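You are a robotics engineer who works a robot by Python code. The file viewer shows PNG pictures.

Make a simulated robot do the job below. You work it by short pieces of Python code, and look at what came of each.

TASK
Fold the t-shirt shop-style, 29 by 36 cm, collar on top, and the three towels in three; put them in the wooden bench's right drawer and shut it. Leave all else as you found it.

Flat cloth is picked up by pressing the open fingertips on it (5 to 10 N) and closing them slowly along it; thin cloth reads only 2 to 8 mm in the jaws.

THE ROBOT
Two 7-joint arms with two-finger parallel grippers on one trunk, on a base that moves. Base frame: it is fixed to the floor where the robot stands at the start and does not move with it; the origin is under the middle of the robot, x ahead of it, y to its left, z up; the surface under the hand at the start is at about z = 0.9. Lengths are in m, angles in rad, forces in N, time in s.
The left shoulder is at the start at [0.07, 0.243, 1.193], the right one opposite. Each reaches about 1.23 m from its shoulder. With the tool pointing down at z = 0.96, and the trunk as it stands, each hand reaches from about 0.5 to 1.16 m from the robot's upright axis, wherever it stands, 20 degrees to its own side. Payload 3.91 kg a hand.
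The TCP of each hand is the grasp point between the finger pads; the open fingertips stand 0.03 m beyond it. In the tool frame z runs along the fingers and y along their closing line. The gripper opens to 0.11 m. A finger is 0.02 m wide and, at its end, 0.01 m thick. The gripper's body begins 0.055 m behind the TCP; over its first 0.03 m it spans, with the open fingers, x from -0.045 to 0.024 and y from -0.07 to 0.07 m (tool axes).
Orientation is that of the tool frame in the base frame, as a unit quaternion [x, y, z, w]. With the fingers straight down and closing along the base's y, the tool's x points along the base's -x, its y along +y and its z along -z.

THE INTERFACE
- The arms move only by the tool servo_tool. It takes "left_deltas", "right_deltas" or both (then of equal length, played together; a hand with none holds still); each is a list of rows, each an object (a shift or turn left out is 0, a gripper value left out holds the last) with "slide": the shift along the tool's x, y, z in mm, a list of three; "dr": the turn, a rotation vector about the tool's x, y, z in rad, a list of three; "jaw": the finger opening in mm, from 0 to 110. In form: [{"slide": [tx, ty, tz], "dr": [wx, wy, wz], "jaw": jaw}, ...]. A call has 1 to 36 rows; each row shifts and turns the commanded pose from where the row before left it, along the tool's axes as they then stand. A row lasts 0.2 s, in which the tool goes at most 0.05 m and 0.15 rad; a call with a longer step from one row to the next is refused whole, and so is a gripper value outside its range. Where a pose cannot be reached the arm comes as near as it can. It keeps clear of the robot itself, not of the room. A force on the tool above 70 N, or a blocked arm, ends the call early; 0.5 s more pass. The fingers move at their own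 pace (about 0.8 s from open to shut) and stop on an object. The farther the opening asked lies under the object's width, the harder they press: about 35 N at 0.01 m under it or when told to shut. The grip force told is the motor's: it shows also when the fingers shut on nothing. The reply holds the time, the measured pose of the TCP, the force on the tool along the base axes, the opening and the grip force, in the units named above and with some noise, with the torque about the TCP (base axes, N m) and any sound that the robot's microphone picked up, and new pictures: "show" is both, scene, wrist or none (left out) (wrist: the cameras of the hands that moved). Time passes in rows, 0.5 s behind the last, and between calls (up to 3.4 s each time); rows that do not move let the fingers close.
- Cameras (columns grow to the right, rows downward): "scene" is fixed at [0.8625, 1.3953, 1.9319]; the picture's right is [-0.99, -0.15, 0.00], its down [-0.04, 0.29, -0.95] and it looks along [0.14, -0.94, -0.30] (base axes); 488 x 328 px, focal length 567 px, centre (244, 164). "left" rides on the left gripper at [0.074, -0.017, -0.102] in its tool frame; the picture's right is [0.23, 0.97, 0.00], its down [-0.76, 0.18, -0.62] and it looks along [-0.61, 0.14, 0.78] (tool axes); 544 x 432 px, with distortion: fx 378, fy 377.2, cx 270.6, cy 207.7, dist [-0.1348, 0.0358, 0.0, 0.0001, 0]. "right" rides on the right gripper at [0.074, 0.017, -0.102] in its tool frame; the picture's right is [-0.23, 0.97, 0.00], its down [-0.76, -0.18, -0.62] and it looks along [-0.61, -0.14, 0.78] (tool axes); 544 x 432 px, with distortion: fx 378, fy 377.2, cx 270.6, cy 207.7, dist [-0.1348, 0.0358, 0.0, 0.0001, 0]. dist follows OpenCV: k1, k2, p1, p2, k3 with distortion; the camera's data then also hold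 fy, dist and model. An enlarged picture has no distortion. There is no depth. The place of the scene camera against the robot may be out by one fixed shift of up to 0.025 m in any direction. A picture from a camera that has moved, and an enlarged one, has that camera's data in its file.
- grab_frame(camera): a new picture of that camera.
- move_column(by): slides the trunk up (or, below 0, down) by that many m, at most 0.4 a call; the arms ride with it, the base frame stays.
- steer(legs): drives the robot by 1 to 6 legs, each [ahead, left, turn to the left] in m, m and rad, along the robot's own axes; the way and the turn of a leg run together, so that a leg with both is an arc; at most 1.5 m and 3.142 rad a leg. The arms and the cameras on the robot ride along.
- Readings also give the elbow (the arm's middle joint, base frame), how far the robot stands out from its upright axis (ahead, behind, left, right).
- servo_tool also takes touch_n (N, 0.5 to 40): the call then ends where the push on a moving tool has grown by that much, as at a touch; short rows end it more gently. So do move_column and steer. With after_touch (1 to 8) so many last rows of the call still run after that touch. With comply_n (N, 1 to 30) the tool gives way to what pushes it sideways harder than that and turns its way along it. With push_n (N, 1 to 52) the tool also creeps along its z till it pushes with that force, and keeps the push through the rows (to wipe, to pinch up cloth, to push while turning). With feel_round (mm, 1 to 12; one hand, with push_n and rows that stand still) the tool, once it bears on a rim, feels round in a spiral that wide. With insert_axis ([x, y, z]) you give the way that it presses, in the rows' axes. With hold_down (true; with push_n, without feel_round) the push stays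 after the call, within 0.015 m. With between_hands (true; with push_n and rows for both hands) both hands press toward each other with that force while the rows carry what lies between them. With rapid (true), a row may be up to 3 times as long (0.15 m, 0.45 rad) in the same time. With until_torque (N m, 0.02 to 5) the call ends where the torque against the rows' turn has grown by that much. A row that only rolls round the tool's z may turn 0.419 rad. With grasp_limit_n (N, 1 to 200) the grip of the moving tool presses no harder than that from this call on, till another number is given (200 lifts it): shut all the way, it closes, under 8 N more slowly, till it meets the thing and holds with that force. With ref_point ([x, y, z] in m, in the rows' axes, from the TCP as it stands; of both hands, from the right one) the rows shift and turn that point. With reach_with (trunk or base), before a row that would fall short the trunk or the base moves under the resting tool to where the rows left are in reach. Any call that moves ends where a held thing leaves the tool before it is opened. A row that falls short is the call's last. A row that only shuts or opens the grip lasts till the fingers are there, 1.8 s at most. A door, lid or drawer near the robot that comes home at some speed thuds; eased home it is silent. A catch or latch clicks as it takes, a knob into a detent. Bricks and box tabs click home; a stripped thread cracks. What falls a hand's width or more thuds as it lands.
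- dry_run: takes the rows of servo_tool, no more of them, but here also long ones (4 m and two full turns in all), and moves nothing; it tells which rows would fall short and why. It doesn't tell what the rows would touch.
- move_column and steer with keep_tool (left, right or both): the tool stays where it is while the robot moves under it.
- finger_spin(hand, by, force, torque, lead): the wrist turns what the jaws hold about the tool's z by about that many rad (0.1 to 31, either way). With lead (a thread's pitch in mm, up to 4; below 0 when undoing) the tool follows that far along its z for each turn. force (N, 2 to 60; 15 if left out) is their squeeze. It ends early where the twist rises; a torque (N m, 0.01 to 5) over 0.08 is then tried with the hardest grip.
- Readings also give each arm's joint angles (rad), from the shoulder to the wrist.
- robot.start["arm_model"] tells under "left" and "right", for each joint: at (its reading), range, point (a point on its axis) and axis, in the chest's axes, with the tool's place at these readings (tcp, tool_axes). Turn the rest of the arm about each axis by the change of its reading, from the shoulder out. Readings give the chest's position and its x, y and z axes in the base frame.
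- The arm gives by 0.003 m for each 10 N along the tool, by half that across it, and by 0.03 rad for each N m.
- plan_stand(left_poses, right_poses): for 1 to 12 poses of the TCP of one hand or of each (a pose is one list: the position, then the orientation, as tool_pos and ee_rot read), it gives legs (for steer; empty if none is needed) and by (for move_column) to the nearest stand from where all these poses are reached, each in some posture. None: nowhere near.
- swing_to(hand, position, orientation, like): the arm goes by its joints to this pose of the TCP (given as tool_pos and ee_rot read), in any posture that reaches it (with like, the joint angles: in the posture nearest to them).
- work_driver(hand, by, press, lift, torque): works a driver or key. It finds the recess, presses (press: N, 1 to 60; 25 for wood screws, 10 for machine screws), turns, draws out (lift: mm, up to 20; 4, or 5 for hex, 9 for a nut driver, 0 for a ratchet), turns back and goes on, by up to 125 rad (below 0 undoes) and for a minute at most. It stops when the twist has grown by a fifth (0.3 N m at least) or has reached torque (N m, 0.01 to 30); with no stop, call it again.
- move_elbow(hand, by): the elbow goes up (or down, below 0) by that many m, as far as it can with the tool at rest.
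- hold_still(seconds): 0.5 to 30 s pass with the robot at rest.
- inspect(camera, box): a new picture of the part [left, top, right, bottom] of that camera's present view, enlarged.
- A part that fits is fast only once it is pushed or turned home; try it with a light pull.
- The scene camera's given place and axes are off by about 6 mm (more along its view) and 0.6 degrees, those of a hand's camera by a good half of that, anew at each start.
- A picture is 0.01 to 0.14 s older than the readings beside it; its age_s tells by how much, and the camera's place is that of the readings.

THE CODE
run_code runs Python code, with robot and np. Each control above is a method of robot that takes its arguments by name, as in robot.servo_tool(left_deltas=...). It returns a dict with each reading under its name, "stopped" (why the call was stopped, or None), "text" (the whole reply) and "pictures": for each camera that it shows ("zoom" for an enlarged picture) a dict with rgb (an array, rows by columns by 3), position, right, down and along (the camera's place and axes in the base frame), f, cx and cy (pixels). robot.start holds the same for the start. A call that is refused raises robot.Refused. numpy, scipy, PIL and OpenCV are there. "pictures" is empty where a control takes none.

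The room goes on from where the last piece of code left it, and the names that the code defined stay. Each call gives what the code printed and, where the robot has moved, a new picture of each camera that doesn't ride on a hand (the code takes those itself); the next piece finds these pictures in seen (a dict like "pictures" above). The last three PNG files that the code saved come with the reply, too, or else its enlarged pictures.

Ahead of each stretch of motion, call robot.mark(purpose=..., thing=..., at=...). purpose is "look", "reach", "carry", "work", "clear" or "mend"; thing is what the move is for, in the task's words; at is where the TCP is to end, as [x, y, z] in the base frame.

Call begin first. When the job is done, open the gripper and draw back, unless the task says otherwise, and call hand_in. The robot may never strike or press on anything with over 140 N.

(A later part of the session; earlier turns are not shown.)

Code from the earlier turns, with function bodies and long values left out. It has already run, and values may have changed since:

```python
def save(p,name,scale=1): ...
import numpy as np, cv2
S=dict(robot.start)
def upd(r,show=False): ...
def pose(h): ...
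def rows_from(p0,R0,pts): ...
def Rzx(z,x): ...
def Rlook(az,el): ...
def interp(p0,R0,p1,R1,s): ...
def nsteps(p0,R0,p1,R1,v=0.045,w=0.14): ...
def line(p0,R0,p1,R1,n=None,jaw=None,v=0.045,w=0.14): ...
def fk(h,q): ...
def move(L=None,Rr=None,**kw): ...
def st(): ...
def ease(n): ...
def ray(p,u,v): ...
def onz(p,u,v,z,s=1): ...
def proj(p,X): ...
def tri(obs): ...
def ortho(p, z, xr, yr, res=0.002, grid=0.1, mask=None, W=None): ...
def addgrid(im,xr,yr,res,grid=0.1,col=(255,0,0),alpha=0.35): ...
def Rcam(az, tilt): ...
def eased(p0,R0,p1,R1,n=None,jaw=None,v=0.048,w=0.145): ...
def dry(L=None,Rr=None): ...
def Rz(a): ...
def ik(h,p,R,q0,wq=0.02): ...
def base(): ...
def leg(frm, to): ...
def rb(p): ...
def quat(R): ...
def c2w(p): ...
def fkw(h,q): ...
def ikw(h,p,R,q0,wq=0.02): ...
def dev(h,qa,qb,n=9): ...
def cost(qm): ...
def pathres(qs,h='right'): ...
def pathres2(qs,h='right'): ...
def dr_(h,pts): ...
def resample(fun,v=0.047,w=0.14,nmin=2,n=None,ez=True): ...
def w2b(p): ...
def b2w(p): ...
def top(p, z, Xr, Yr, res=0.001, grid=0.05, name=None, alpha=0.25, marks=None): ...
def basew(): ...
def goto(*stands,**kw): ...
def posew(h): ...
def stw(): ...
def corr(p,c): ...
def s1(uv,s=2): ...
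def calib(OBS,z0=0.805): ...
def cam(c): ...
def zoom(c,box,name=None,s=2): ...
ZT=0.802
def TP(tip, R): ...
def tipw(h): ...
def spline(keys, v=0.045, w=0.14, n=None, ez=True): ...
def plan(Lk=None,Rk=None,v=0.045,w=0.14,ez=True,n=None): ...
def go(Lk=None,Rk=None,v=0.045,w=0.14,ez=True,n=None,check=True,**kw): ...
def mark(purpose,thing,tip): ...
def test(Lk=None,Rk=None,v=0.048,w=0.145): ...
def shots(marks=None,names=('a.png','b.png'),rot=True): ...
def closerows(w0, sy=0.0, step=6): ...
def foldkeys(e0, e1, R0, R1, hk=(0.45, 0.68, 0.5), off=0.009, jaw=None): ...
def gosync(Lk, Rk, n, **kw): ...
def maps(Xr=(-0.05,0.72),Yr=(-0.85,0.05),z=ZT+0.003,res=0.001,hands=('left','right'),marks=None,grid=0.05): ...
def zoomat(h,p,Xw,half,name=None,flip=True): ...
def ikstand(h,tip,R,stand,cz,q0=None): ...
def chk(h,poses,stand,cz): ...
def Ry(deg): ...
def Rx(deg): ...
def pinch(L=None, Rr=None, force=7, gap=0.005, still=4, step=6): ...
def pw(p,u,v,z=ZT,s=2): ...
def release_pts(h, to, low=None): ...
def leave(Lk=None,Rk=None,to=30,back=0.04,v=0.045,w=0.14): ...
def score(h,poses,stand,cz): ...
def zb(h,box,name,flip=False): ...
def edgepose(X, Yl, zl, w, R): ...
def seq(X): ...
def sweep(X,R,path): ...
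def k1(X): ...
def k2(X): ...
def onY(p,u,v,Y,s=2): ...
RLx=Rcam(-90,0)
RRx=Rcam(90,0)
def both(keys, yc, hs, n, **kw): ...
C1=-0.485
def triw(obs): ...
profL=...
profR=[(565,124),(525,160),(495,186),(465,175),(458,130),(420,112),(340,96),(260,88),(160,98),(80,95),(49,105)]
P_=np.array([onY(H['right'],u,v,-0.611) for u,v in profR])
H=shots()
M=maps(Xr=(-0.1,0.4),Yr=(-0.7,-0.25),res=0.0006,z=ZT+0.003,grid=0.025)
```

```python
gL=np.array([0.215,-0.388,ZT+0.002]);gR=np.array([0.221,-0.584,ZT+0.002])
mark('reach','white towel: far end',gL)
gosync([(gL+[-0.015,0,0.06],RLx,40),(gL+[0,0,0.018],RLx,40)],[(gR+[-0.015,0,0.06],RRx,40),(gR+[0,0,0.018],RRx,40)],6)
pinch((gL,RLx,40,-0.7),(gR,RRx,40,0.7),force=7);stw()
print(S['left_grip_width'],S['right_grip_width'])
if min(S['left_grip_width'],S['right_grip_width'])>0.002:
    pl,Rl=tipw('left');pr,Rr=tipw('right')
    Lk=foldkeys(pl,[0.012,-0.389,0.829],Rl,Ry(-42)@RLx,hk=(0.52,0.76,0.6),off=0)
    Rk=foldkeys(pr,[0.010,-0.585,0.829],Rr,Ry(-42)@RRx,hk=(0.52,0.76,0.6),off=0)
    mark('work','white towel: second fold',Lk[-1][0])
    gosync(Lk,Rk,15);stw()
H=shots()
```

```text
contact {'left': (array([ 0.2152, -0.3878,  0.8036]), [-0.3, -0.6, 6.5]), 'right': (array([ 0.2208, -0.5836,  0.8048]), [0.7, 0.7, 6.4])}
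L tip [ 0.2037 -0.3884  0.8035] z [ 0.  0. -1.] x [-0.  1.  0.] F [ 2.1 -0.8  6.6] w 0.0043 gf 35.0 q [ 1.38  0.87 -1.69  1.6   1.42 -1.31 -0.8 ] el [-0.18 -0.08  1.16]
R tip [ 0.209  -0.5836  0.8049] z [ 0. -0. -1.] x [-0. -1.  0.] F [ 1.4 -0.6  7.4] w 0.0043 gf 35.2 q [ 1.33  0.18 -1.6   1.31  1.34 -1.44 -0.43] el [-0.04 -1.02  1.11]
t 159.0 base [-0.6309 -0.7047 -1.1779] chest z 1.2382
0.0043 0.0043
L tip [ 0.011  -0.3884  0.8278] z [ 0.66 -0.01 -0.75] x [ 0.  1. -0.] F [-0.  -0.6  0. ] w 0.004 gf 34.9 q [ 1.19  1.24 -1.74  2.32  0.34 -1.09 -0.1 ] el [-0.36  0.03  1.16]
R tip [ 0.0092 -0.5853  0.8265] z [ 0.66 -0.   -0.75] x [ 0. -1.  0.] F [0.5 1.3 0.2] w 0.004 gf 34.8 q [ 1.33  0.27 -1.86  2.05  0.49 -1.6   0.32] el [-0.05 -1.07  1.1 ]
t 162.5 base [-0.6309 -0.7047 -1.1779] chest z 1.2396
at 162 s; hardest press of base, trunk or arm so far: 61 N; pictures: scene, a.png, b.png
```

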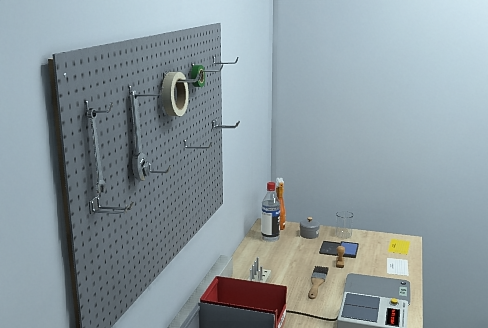

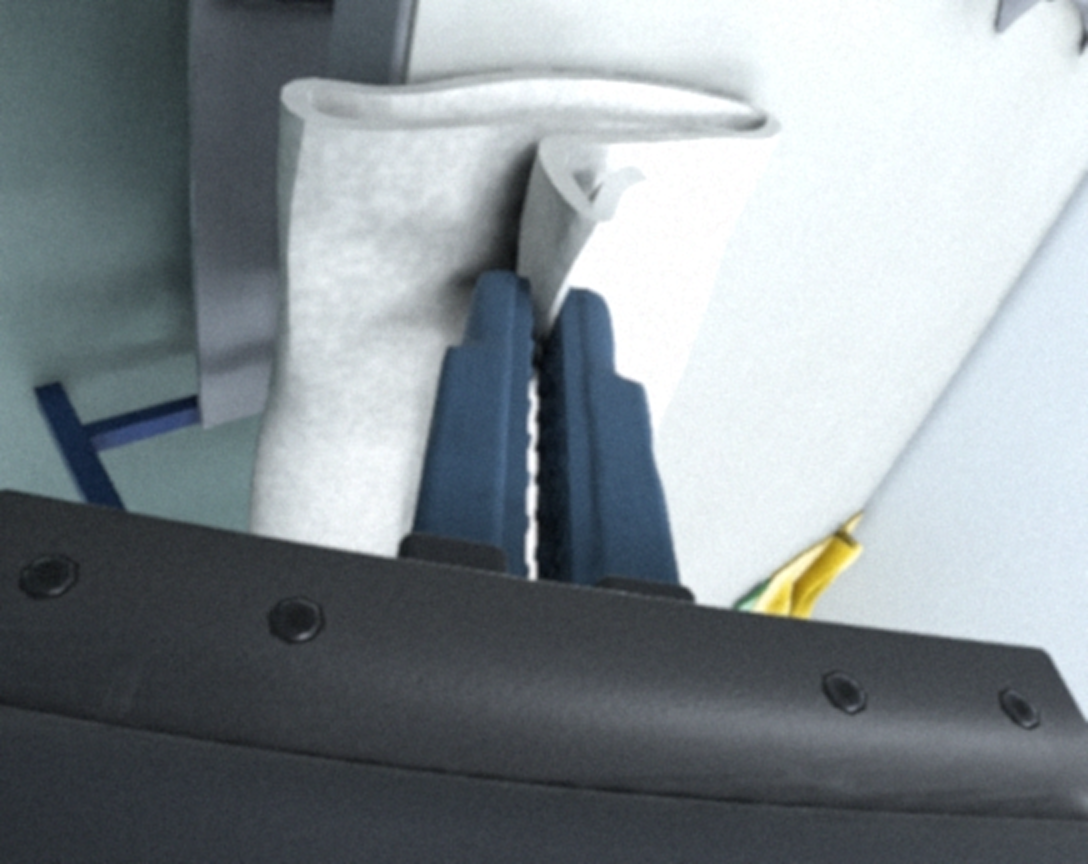

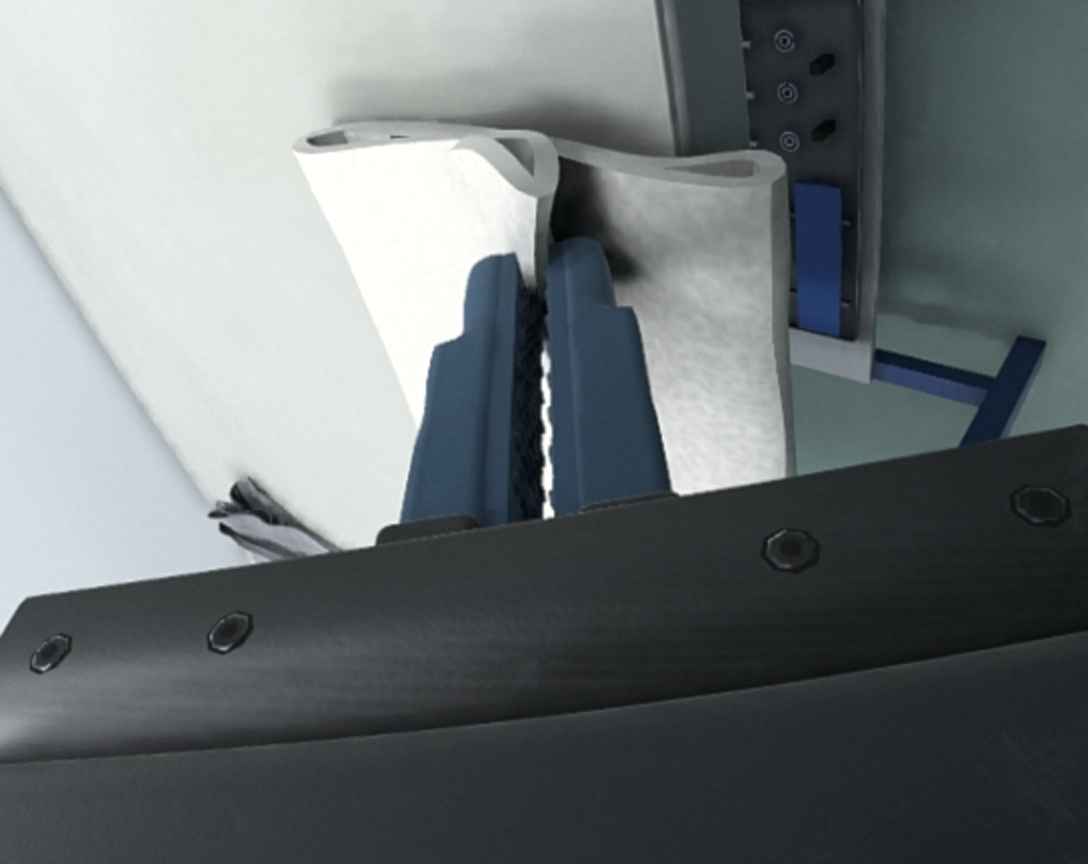

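```python
mark('clear','white towel',[0.04,-0.45,1.03])
leave([([0.04,-0.42,1.03],RLx,42)],[([0.04,-0.66,1.03],RRx,42)],to=30,back=0.035);stw()
M=maps(Xr=(-0.12,0.25),Yr=(-0.7,-0.25),res=0.0006,z=ZT+0.007,grid=0.025)
save(M['right'],'c.png',2)
```

```text
L tip [ 0.0396 -0.4195  1.0295] z [-0.  0. -1.] x [-0.  1.  0.] F [ 0.  -0.2  0.3] w 0.0421 gf 0.0 q [ 1.59  1.07 -1.56  2.09  1.58 -1.59 -0.53] el [-0.26 -0.01  1.25]
R tip [ 0.0395 -0.6612  1.0282] z [ 0.  0. -1.] x [ 0. -1. -0.] F [0.2 0.2 0. ] w 0.0421 gf 0.0 q [ 1.48  0.44 -1.44  1.92  1.52 -1.68 -0.11] el [-0.06 -1.15  1.2 ]
t 165.8 base [-0.6308 -0.7047 -1.1779] chest z 1.2387
at 166 s; hardest press of base, trunk or arm so far: 61 N; pictures: scene, a.png, b.png, c.png
```

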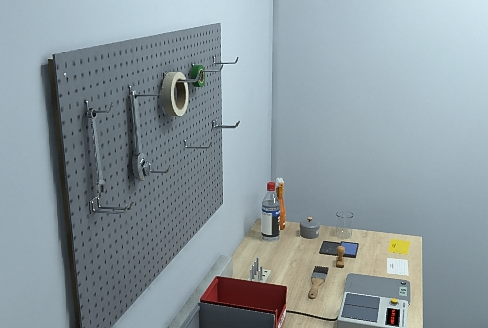

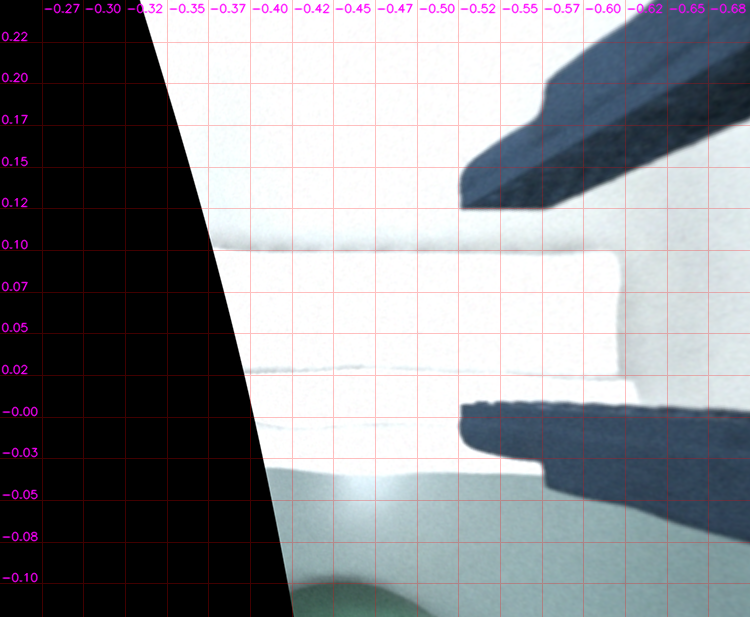

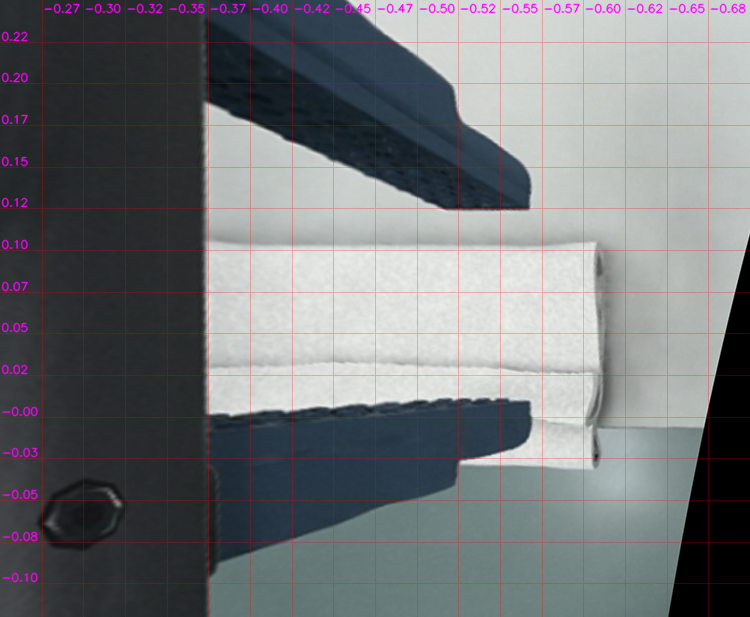

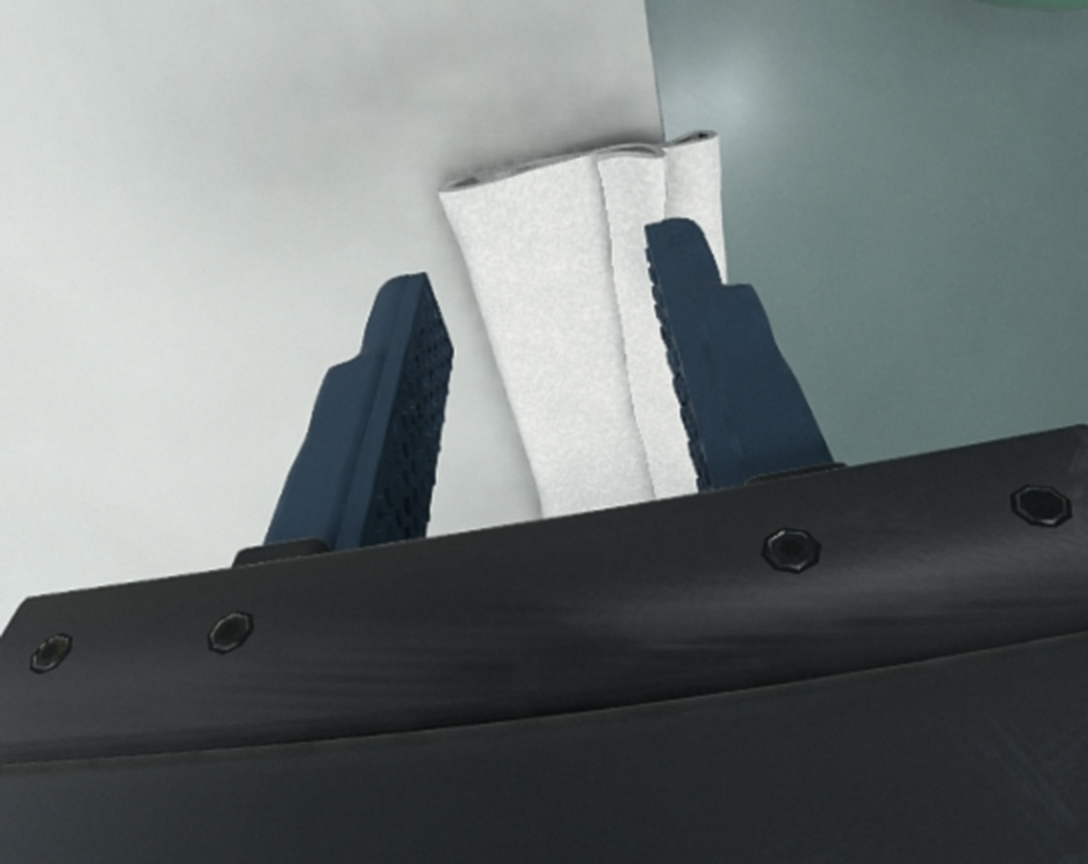

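```python
zc=zb('right',[280,45,380,125],'a.png')
zl=zoomat('left',M['left'],[0.02,-0.5,0.81],100,'b.png',flip=False)
print('corner of strip',triw([(M['right'],598,153,2),(M['left'],*((proj(M['left'],w2b([0.022,-0.63,0.809]))+0.5)*2-0.5),2)]))
```

```text
corner of strip (array([ 0.0236, -0.6155,  0.8267]), [0.0017, 0.0017])
at 166 s; hardest press of base, trunk or arm so far: 61 N; pictures: a.png, b.png
```

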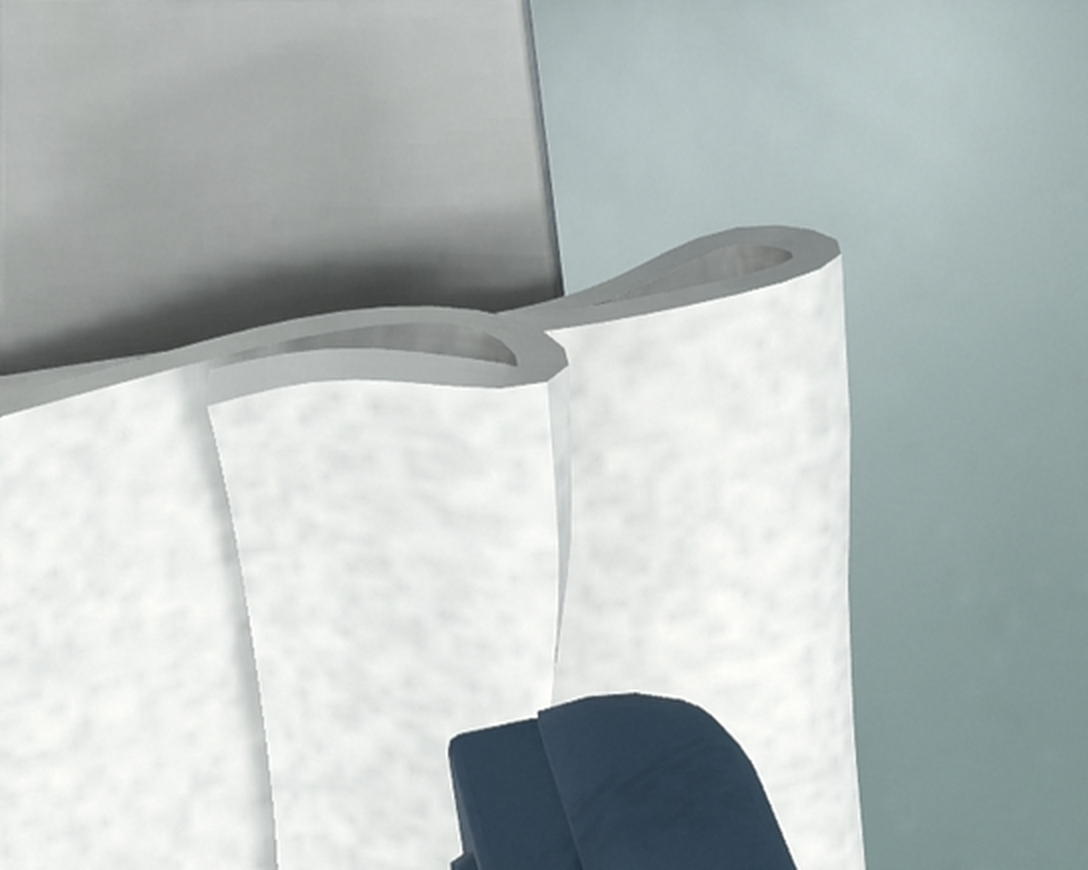

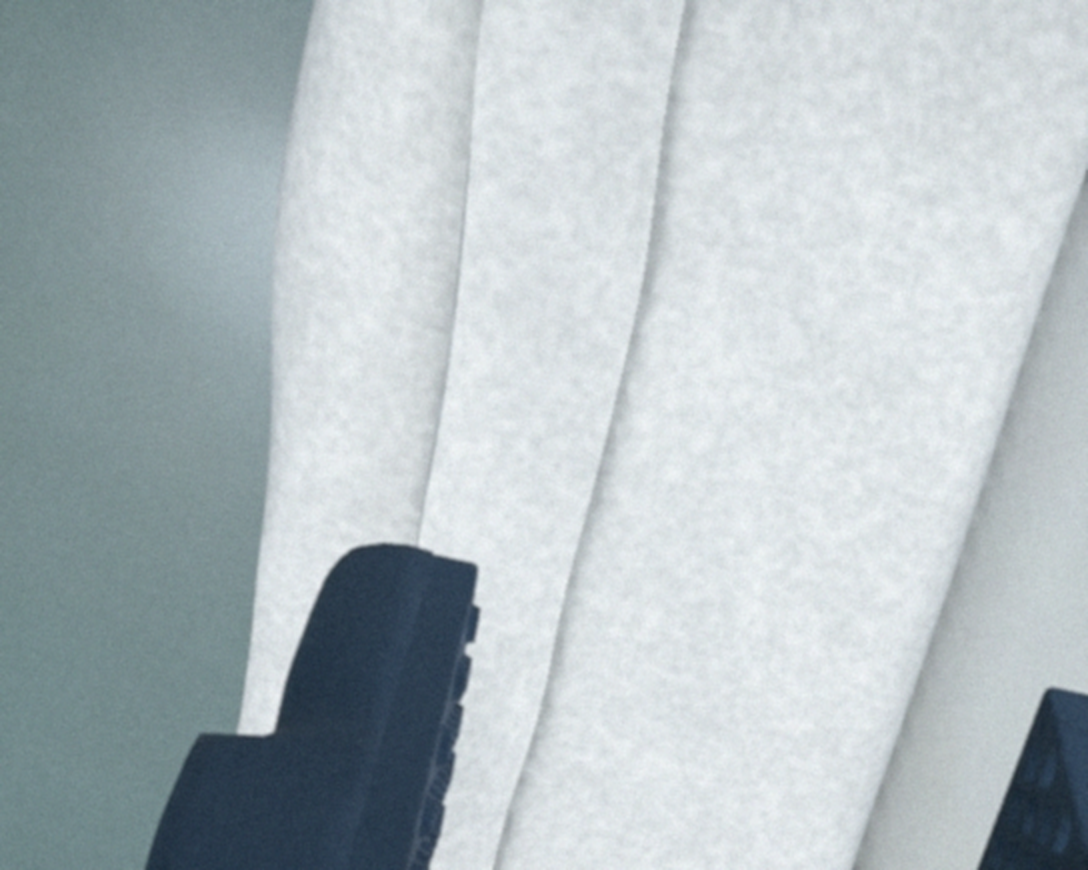

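```python
def stroke(yc,hs,x0,x1,z):
    ks=[(x0+0.004,z+0.03),(x0,z),(x0+0.5*(x1-x0),z),(x1,z+0.001),(x1-0.02,z+0.012),(x1-0.022,z+0.05)]
    return ([([x,yc+hs,zz],RLx,0) for x,zz in ks],[([x,yc-hs,zz],RRx,0) for x,zz in ks])
mark('mend','white towel: stroke the turned-back edge flat',[-0.01,-0.40,0.8135])
Lk,Rk=stroke(-0.487,0.088,0.045,-0.008,0.8135)
gosync(Lk[:1],Rk[:1],8)
gosync(Lk[1:]+[([-0.01,-0.41,0.96],RLx,42)],Rk[1:]+[([-0.01,-0.64,0.96],RRx,42)],20);stw()
M=maps(Xr=(-0.12,0.25),Yr=(-0.7,-0.25),res=0.0006,z=ZT+0.007,grid=0.025)
save(M['right'],'c.png',2)
```

```text
L tip [-0.0098 -0.4099  0.96  ] z [ 0. -0. -1.] x [-0.  1. -0.] F [0.  0.  0.2] w 0.0418 gf 0.1 q [ 1.5   1.14 -1.61  2.2   1.48 -1.5  -0.49] el [-0.29  0.01  1.22]
R tip [-0.0098 -0.6397  0.9599] z [-0. -0. -1.] x [-0.01 -1.    0.  ] F [0.4 0.3 0. ] w 0.0418 gf 0.0 q [ 1.4   0.41 -1.5   1.99  1.43 -1.64 -0.01] el [-0.06 -1.14  1.16]
t 173.0 base [-0.6309 -0.7047 -1.1779] chest z 1.2401
at 173 s; hardest press of base, trunk or arm so far: 61 N; pictures: scene, a.png, b.png, c.png
```

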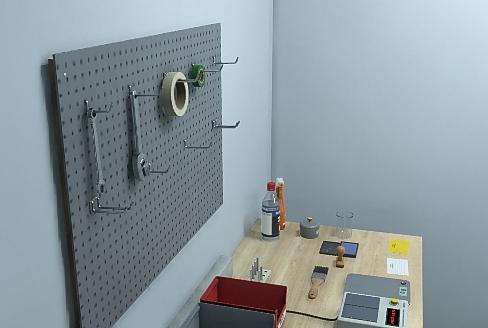

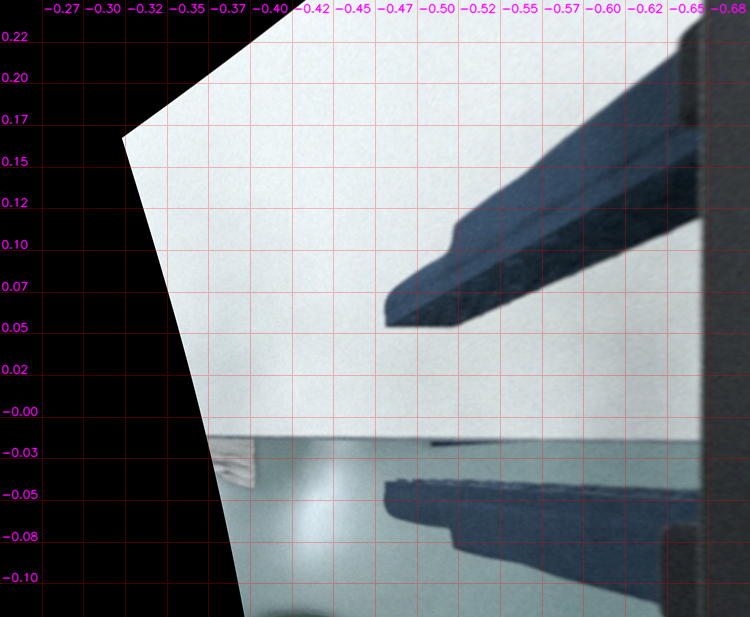

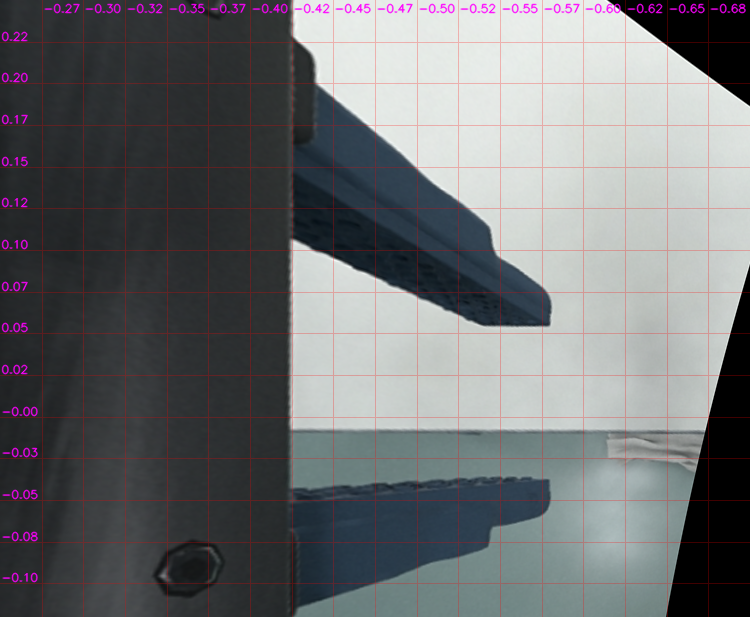

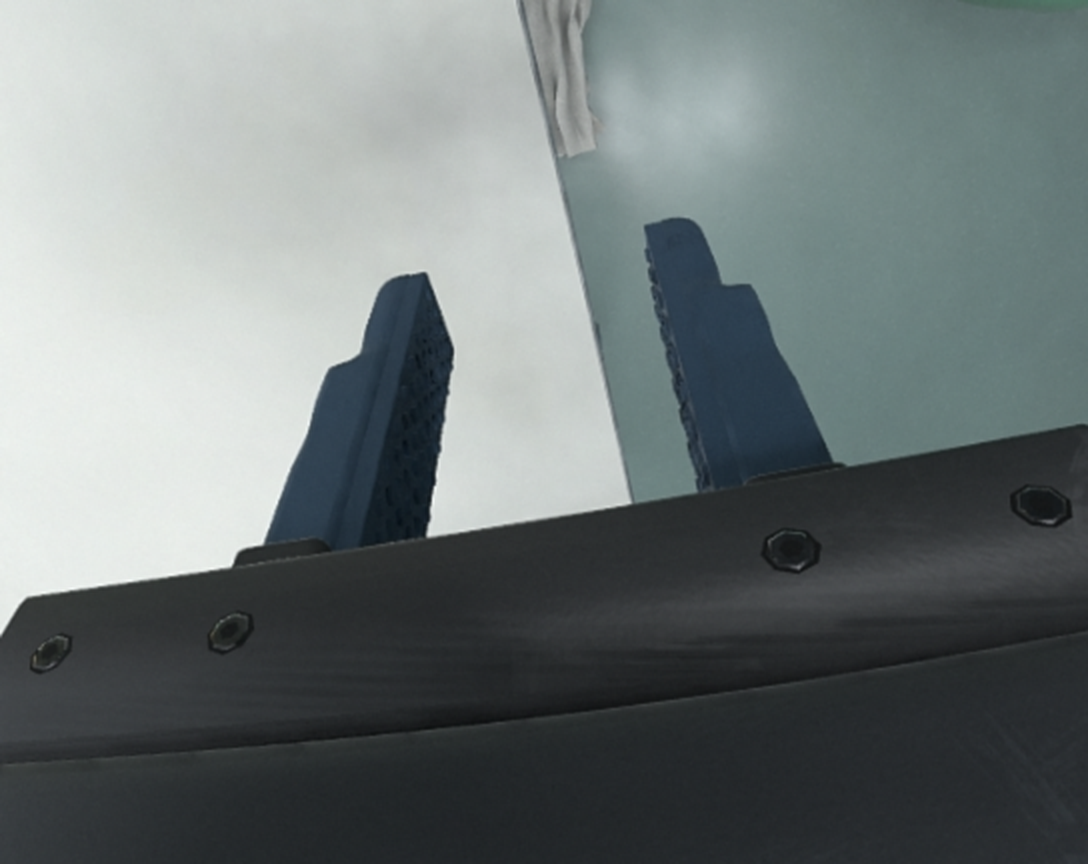

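```python
za=zb('right',[230,0,340,90],'a.png');save(M['left'],'b.png',2)
print([pw(M['right'],*uv,0.01) for uv in[(558,156),(595,148),(525,0),(590,0)]])
print(S.get('left_sound'),[k for k in S])
```

```text
[array([ 0.0314, -0.3404,  0.01  ]), array([-0.0233, -0.3399,  0.01  ]), array([ 0.0271, -0.5582,  0.01  ]), array([-0.0559, -0.5389,  0.01  ])]
None ['stopped', 'text', 'time', 'left_tool_pos', 'left_ee_rot', 'left_ft_force', 'left_torque', 'left_grip_width', 'left_finger_force', 'left_joint angles', 'left_elbow', 'right_tool_pos', 'right_ee_rot', 'right_ft_force', 'right_torque', 'right_grip_width', 'right_finger_force', 'right_joint angles', 'right_elbow', 'trunk travel left (down, up)', 'robot x, y, heading', 'stands out', 'chest position', 'chest axes', 'pictures', 'arm_model', "left joints allow a turn about the tool's z of", "right joints allow a turn about the tool's z of", 'the right forearm leant on something, up to 66 N', 'hardest press of base, trunk or arm so far', 'stops so far', 'stopped in row 18 (right hand)', 'left_mean force', 'right_mean force']
at 173 s; hardest press of base, trunk or arm so far: 61 N; pictures: a.png, b.png
```

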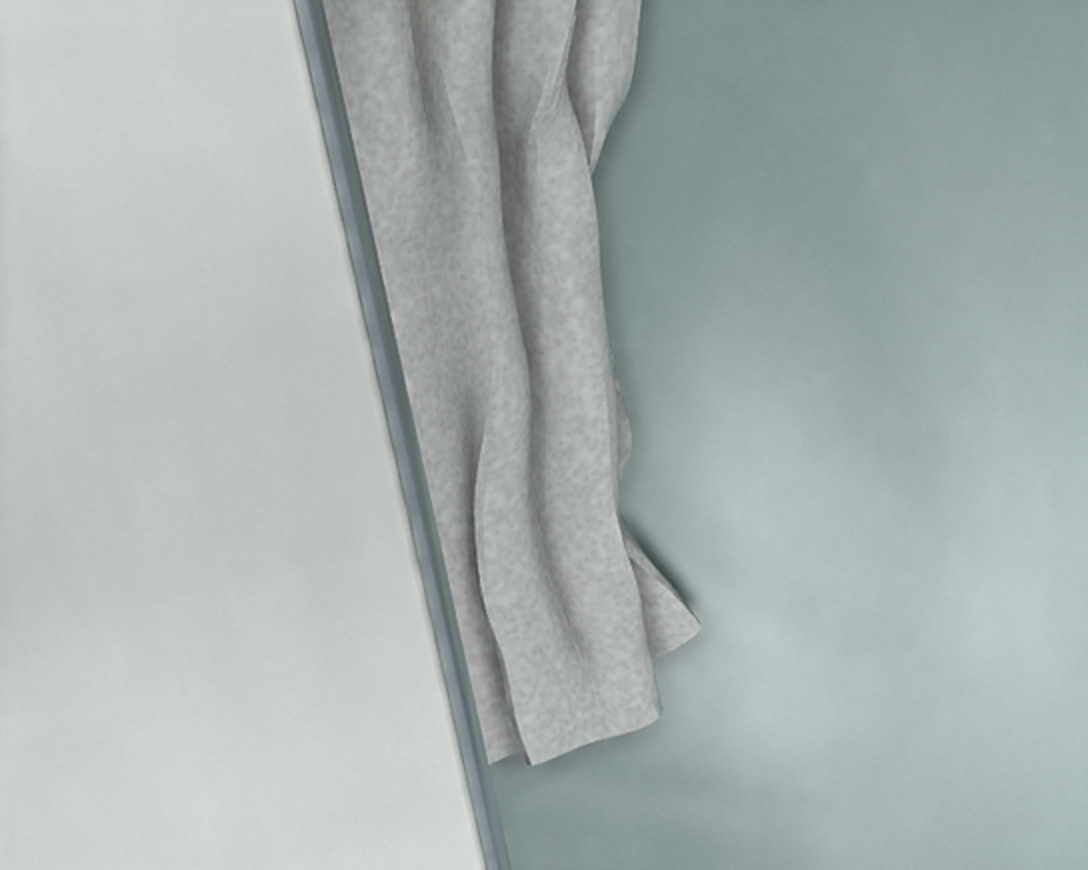

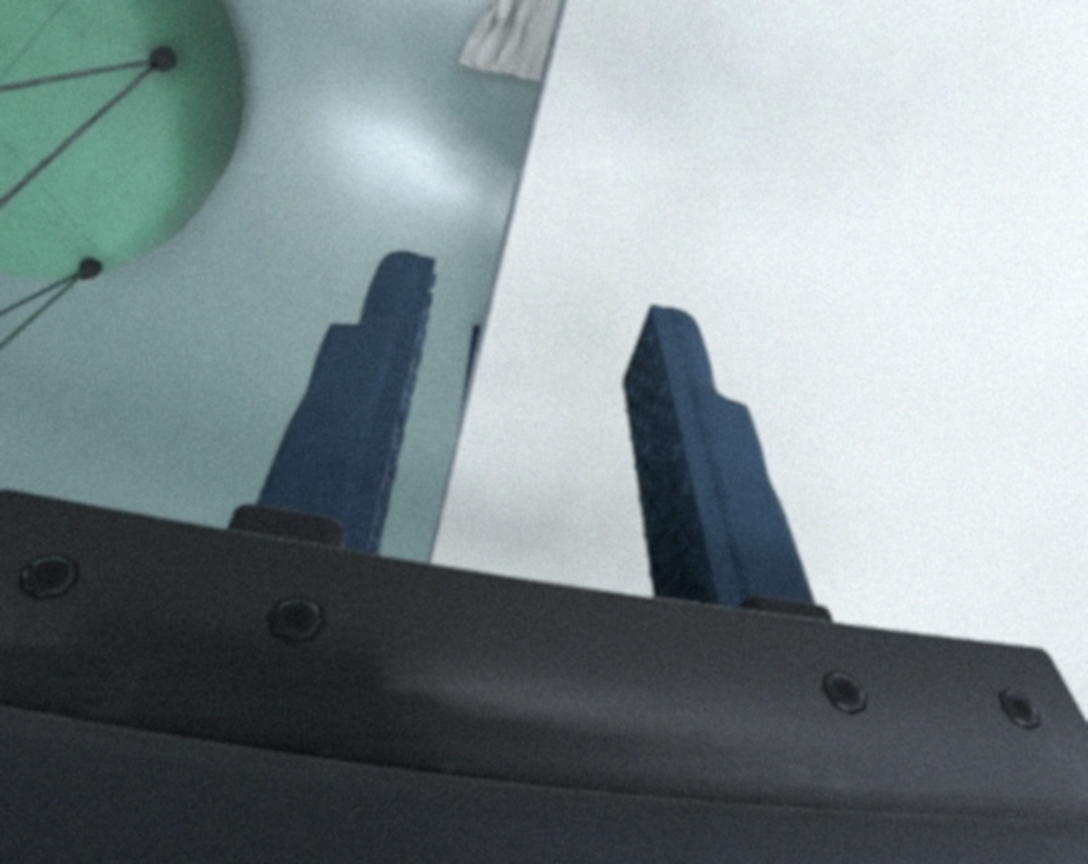

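```python
mark('mend','white towel: pick it up from the floor',[-0.18,-0.47,0.36])
goto((-0.80,-0.65,0));stw()
upd(robot.move_column(by=-0.4));stw()
upd(robot.move_column(by=-0.22));stw();print(S['trunk travel left (down, up)'])
H=shots()
```

```text
L tip [-0.1813 -0.3426  0.9608] z [ 0. -0. -1.] x [-0.02  1.   -0.  ] F [0.  0.  0.4] w 0.0418 gf 0.1 q [ 1.5   1.14 -1.61  2.2   1.48 -1.5  -0.49] el [-0.47  0.07  1.22]
R tip [-0.1768 -0.5721  0.9611] z [ 0. -0. -1.] x [ 0.02 -1.    0.  ] F [ 0.2  0.1 -0.1] w 0.0418 gf 0.1 q [ 1.4   0.41 -1.5   2.    1.43 -1.64 -0.01] el [-0.22 -1.07  1.16]
t 174.9 base [-0.793  -0.6521  0.1399] chest z 1.2402
L tip [-0.18   -0.3441  0.5611] z [ 0. -0. -1.] x [-0.02  1.   -0.  ] F [-0.1 -0.2  0.1] w 0.0418 gf 0.3 q [ 1.5   1.14 -1.6   2.19  1.48 -1.5  -0.5 ] el [-0.47  0.07  0.82]
R tip [-0.1755 -0.5732  0.5616] z [-0. -0. -1.] x [ 0.01 -1.    0.  ] F [0.4 0.3 0.1] w 0.0418 gf 0.1 q [ 1.4   0.41 -1.5   1.99  1.43 -1.64 -0.02] el [-0.22 -1.07  0.76]
t 180.7 base [-0.7928 -0.6522  0.1399] chest z 0.8409
L tip [-0.1803 -0.344   0.3409] z [ 0. -0. -1.] x [-0.02  1.   -0.  ] F [0.1 0.3 0.6] w 0.0418 gf 0.0 q [ 1.5   1.14 -1.61  2.19  1.48 -1.5  -0.5 ] el [-0.47  0.07  0.6 ]
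R tip [-0.1761 -0.5735  0.3406] z [-0. -0. -1.] x [ 0.01 -1.    0.  ] F [ 0.5  0.1 -0.2] w 0.0418 gf 0.1 q [ 1.4   0.41 -1.5   1.98  1.43 -1.64 -0.02] el [-0.22 -1.07  0.54]
t 184.1 base [-0.7928 -0.6522  0.1399] chest z 0.621
[-0.066, 0.874]
at 184 s; hardest press of base, trunk or arm so far: 61 N; pictures: scene, a.png, b.png
```

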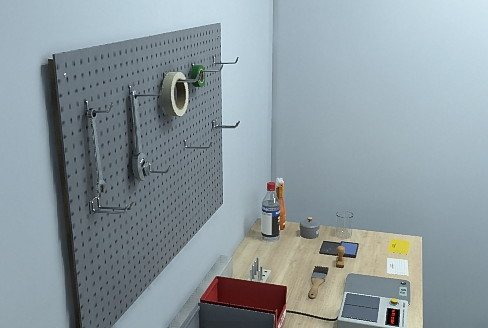

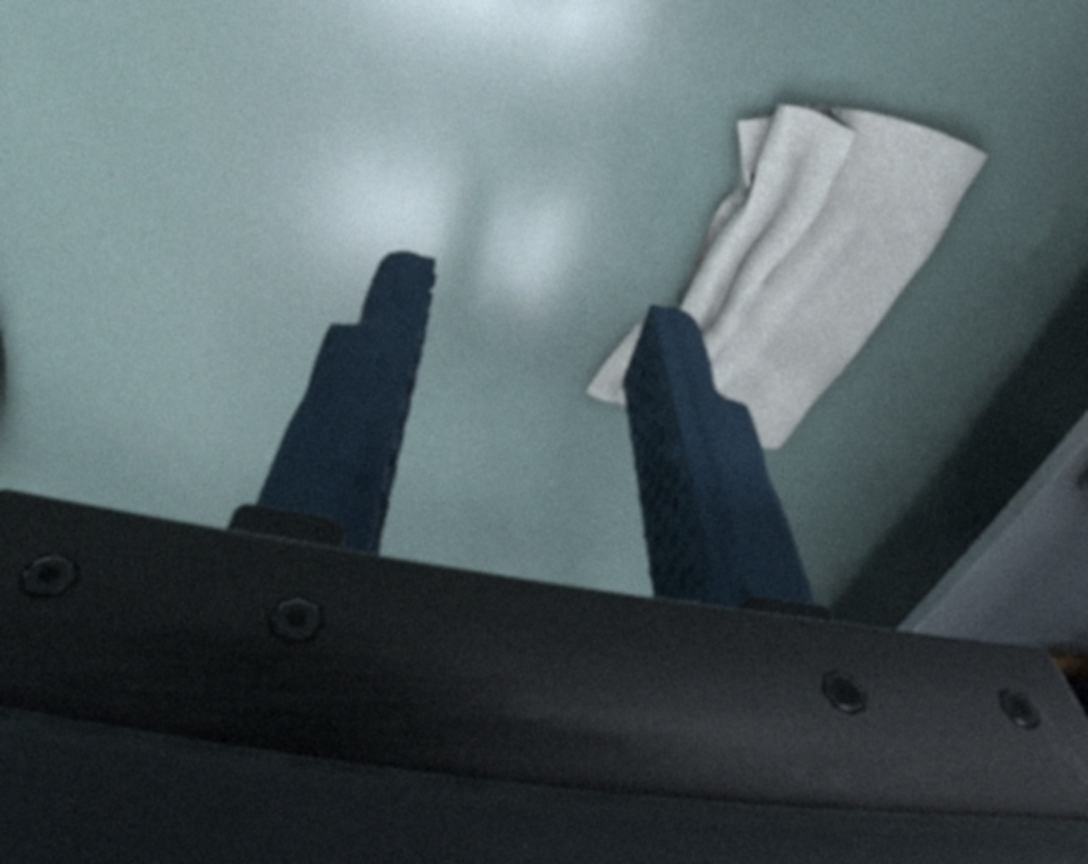

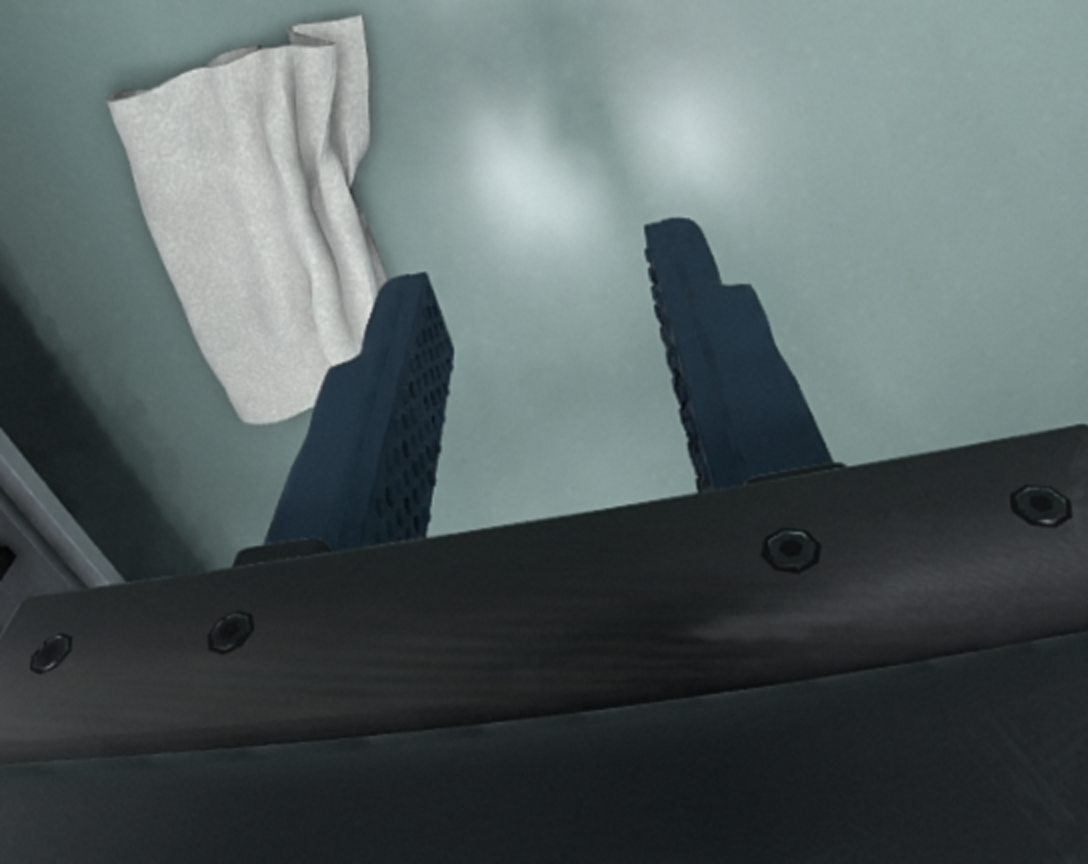

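```python
za=zb('left',[360,30,500,130],'a.png');zc=zb('right',[45,0,195,100],'b.png')
top(H['right'],0.004,(-0.12,0.22),(-0.66,-0.28),0.0005,0.025,'c.png');
for nm,uv in[('near-left corner',(738,121)),('far-left',(987,155)),('near-right',(587,391)),('far right',(777,447))]: print(nm,pw(H['left'],*uv,0.004))
for nm,uv in[('near-right',(362,15)),('far right',(108,101))]: print(nm,pw(H['right'],*uv,0.004))
print(triw([(H['left'],587,391,2),(H['right'],362,15,2)]),triw([(H['left'],777,447,2),(H['right'],108,101,2)]),triw([(H['left'],987,155,2),(H['right'],246,423,2)]))
```

```text
near-left corner [-0.0486 -0.3729  0.004 ]
far-left [ 0.1185 -0.3459  0.004 ]
near-right [-0.0801 -0.5957  0.004 ]
far right [ 0.0891 -0.6118  0.004 ]
near-right [-0.0751 -0.5929  0.004 ]
far right [ 0.0977 -0.5866  0.004 ]
(array([-0.0785, -0.5935,  0.0077]), [0.0024, 0.0024]) (array([ 0.0746, -0.5908,  0.0344]), [0.0038, 0.0038]) (array([ 0.106 , -0.3424,  0.0256]), [0.0019, 0.0019])
at 184 s; hardest press of base, trunk or arm so far: 61 N; pictures: a.png, b.png, c.png
```

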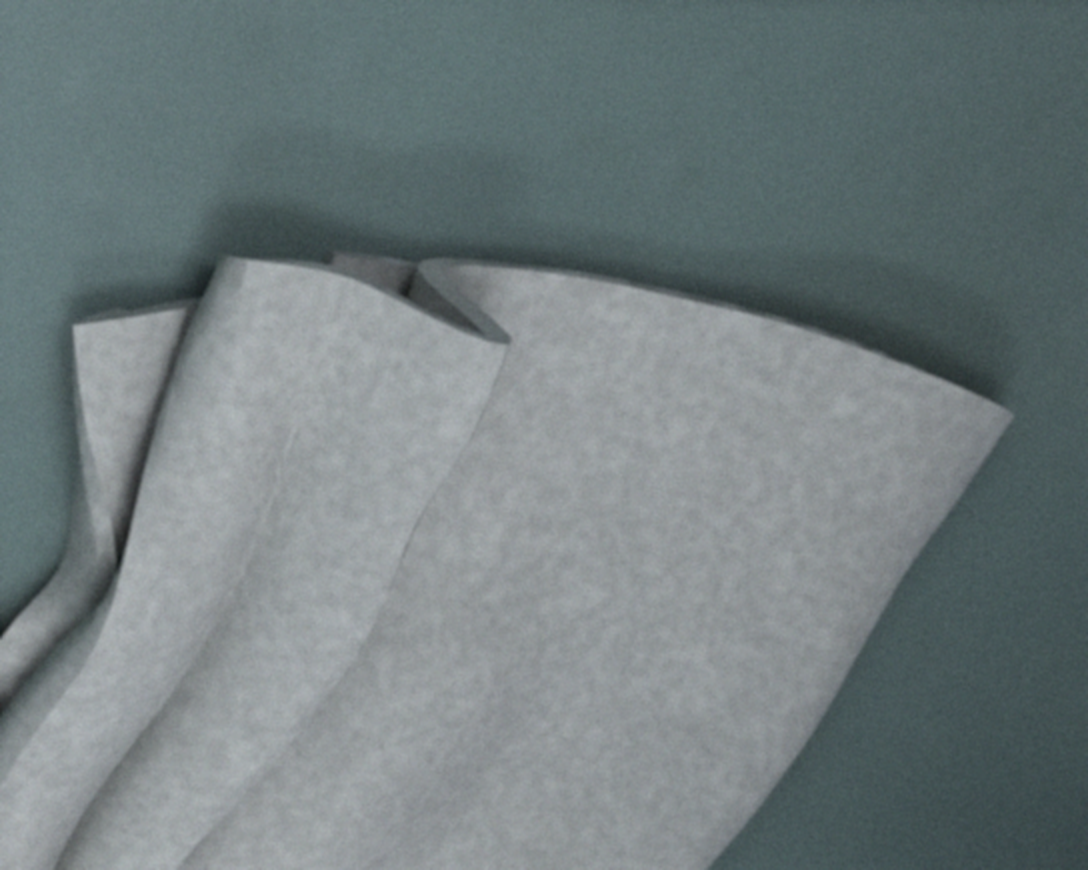

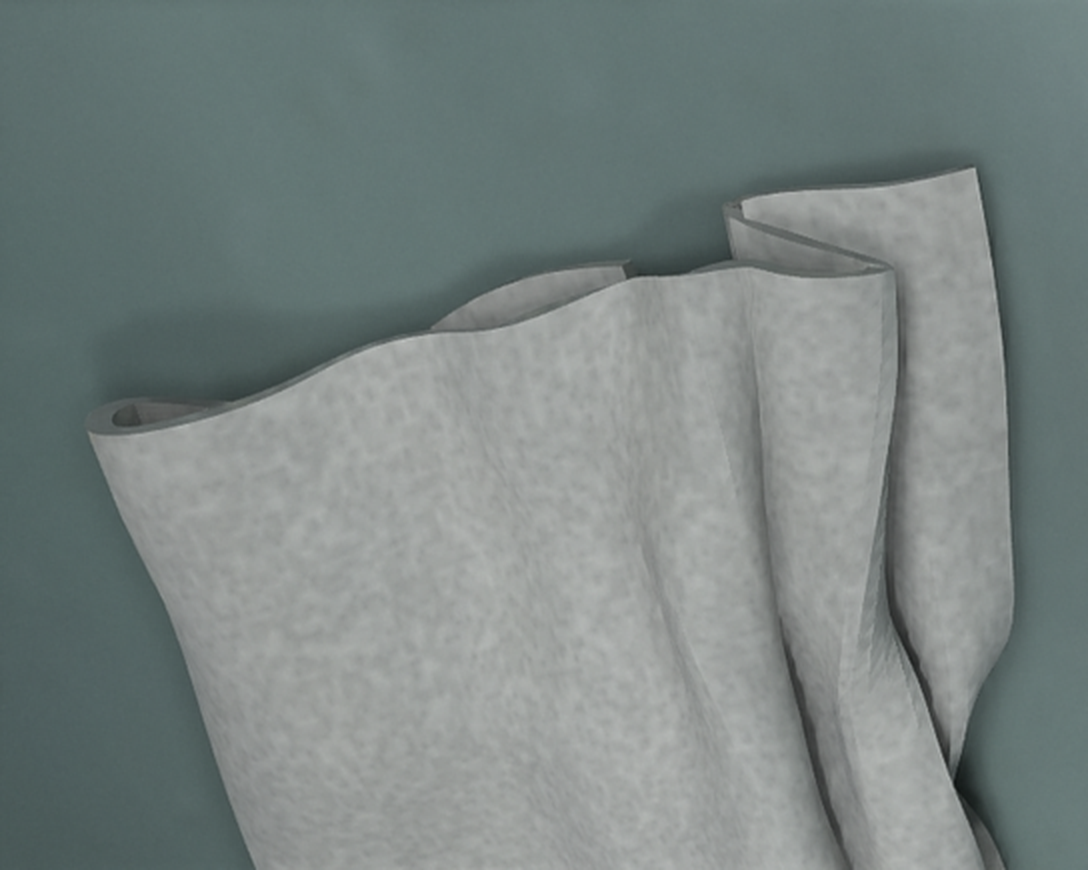

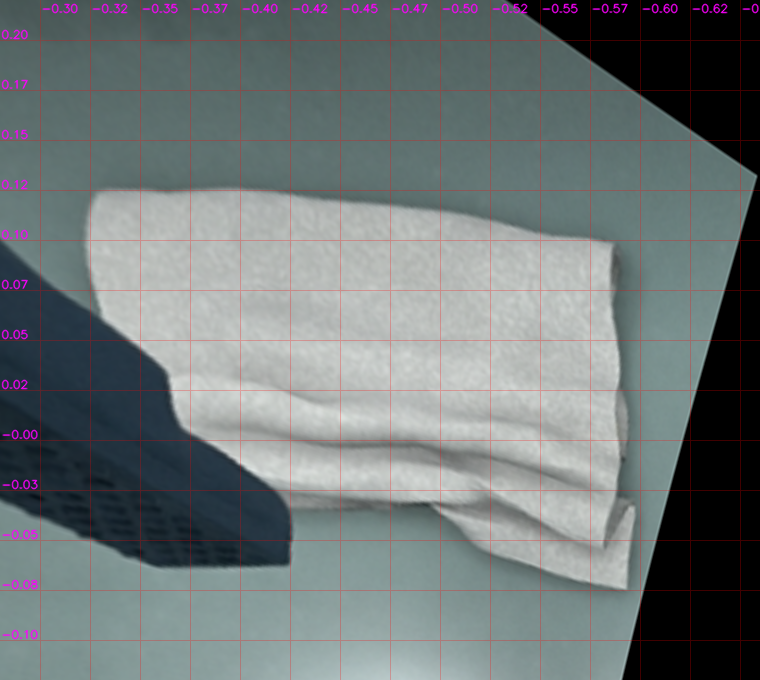

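```python
print([pw(za,*uv,0.004) for uv in[(75,323),(82,480),(65,570),(0,640),(190,305),(120,560)]])
print([pw(zc,*uv,0.004) for uv in[(975,168),(1000,350),(1013,620),(960,770),(897,300),(888,600)]])
gosync([([-0.12,-0.38,0.16],RLx,34),([-0.085,-0.388,0.05],RLx,34)],[([-0.13,-0.577,0.16],RRx,34),([-0.105,-0.577,0.05],RRx,34)],10);stw()
H=shots()
```

```text
[array([-0.0482, -0.373 ,  0.004 ]), array([-0.0358, -0.398 ,  0.004 ]), array([-0.032 , -0.4142,  0.004 ]), array([-0.0382, -0.4296,  0.004 ]), array([-0.0303, -0.3653,  0.004 ]), array([-0.023 , -0.4099,  0.004 ])]
[array([-0.0747, -0.5928,  0.004 ]), array([-0.0686, -0.5647,  0.004 ]), array([-0.054 , -0.5191,  0.004 ]), array([-0.0334, -0.4936,  0.004 ]), array([-0.0537, -0.5762,  0.004 ]), array([-0.0322, -0.5277,  0.004 ])]
L tip [-0.0848 -0.386   0.0488] z [ 0.  0. -1.] x [-0.  1.  0.] F [-0.1 -0.   0.3] w 0.0335 gf 0.0 q [ 1.2   0.85 -1.74  1.75  1.22 -1.18 -0.58] el [-0.37 -0.02  0.48]
R tip [-0.1038 -0.5744  0.0501] z [ 0.  0. -1.] x [-0. -1. -0.] F [ 0.6  0.2 -0.1] w 0.0338 gf 0.0 q [ 1.14  0.34 -1.68  1.61  1.14 -1.34 -0.22] el [-0.25 -1.04  0.4 ]
t 187.2 base [-0.7928 -0.6522  0.1399] chest z 0.6196
at 187 s; hardest press of base, trunk or arm so far: 61 N; pictures: scene, a.png, b.png
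```

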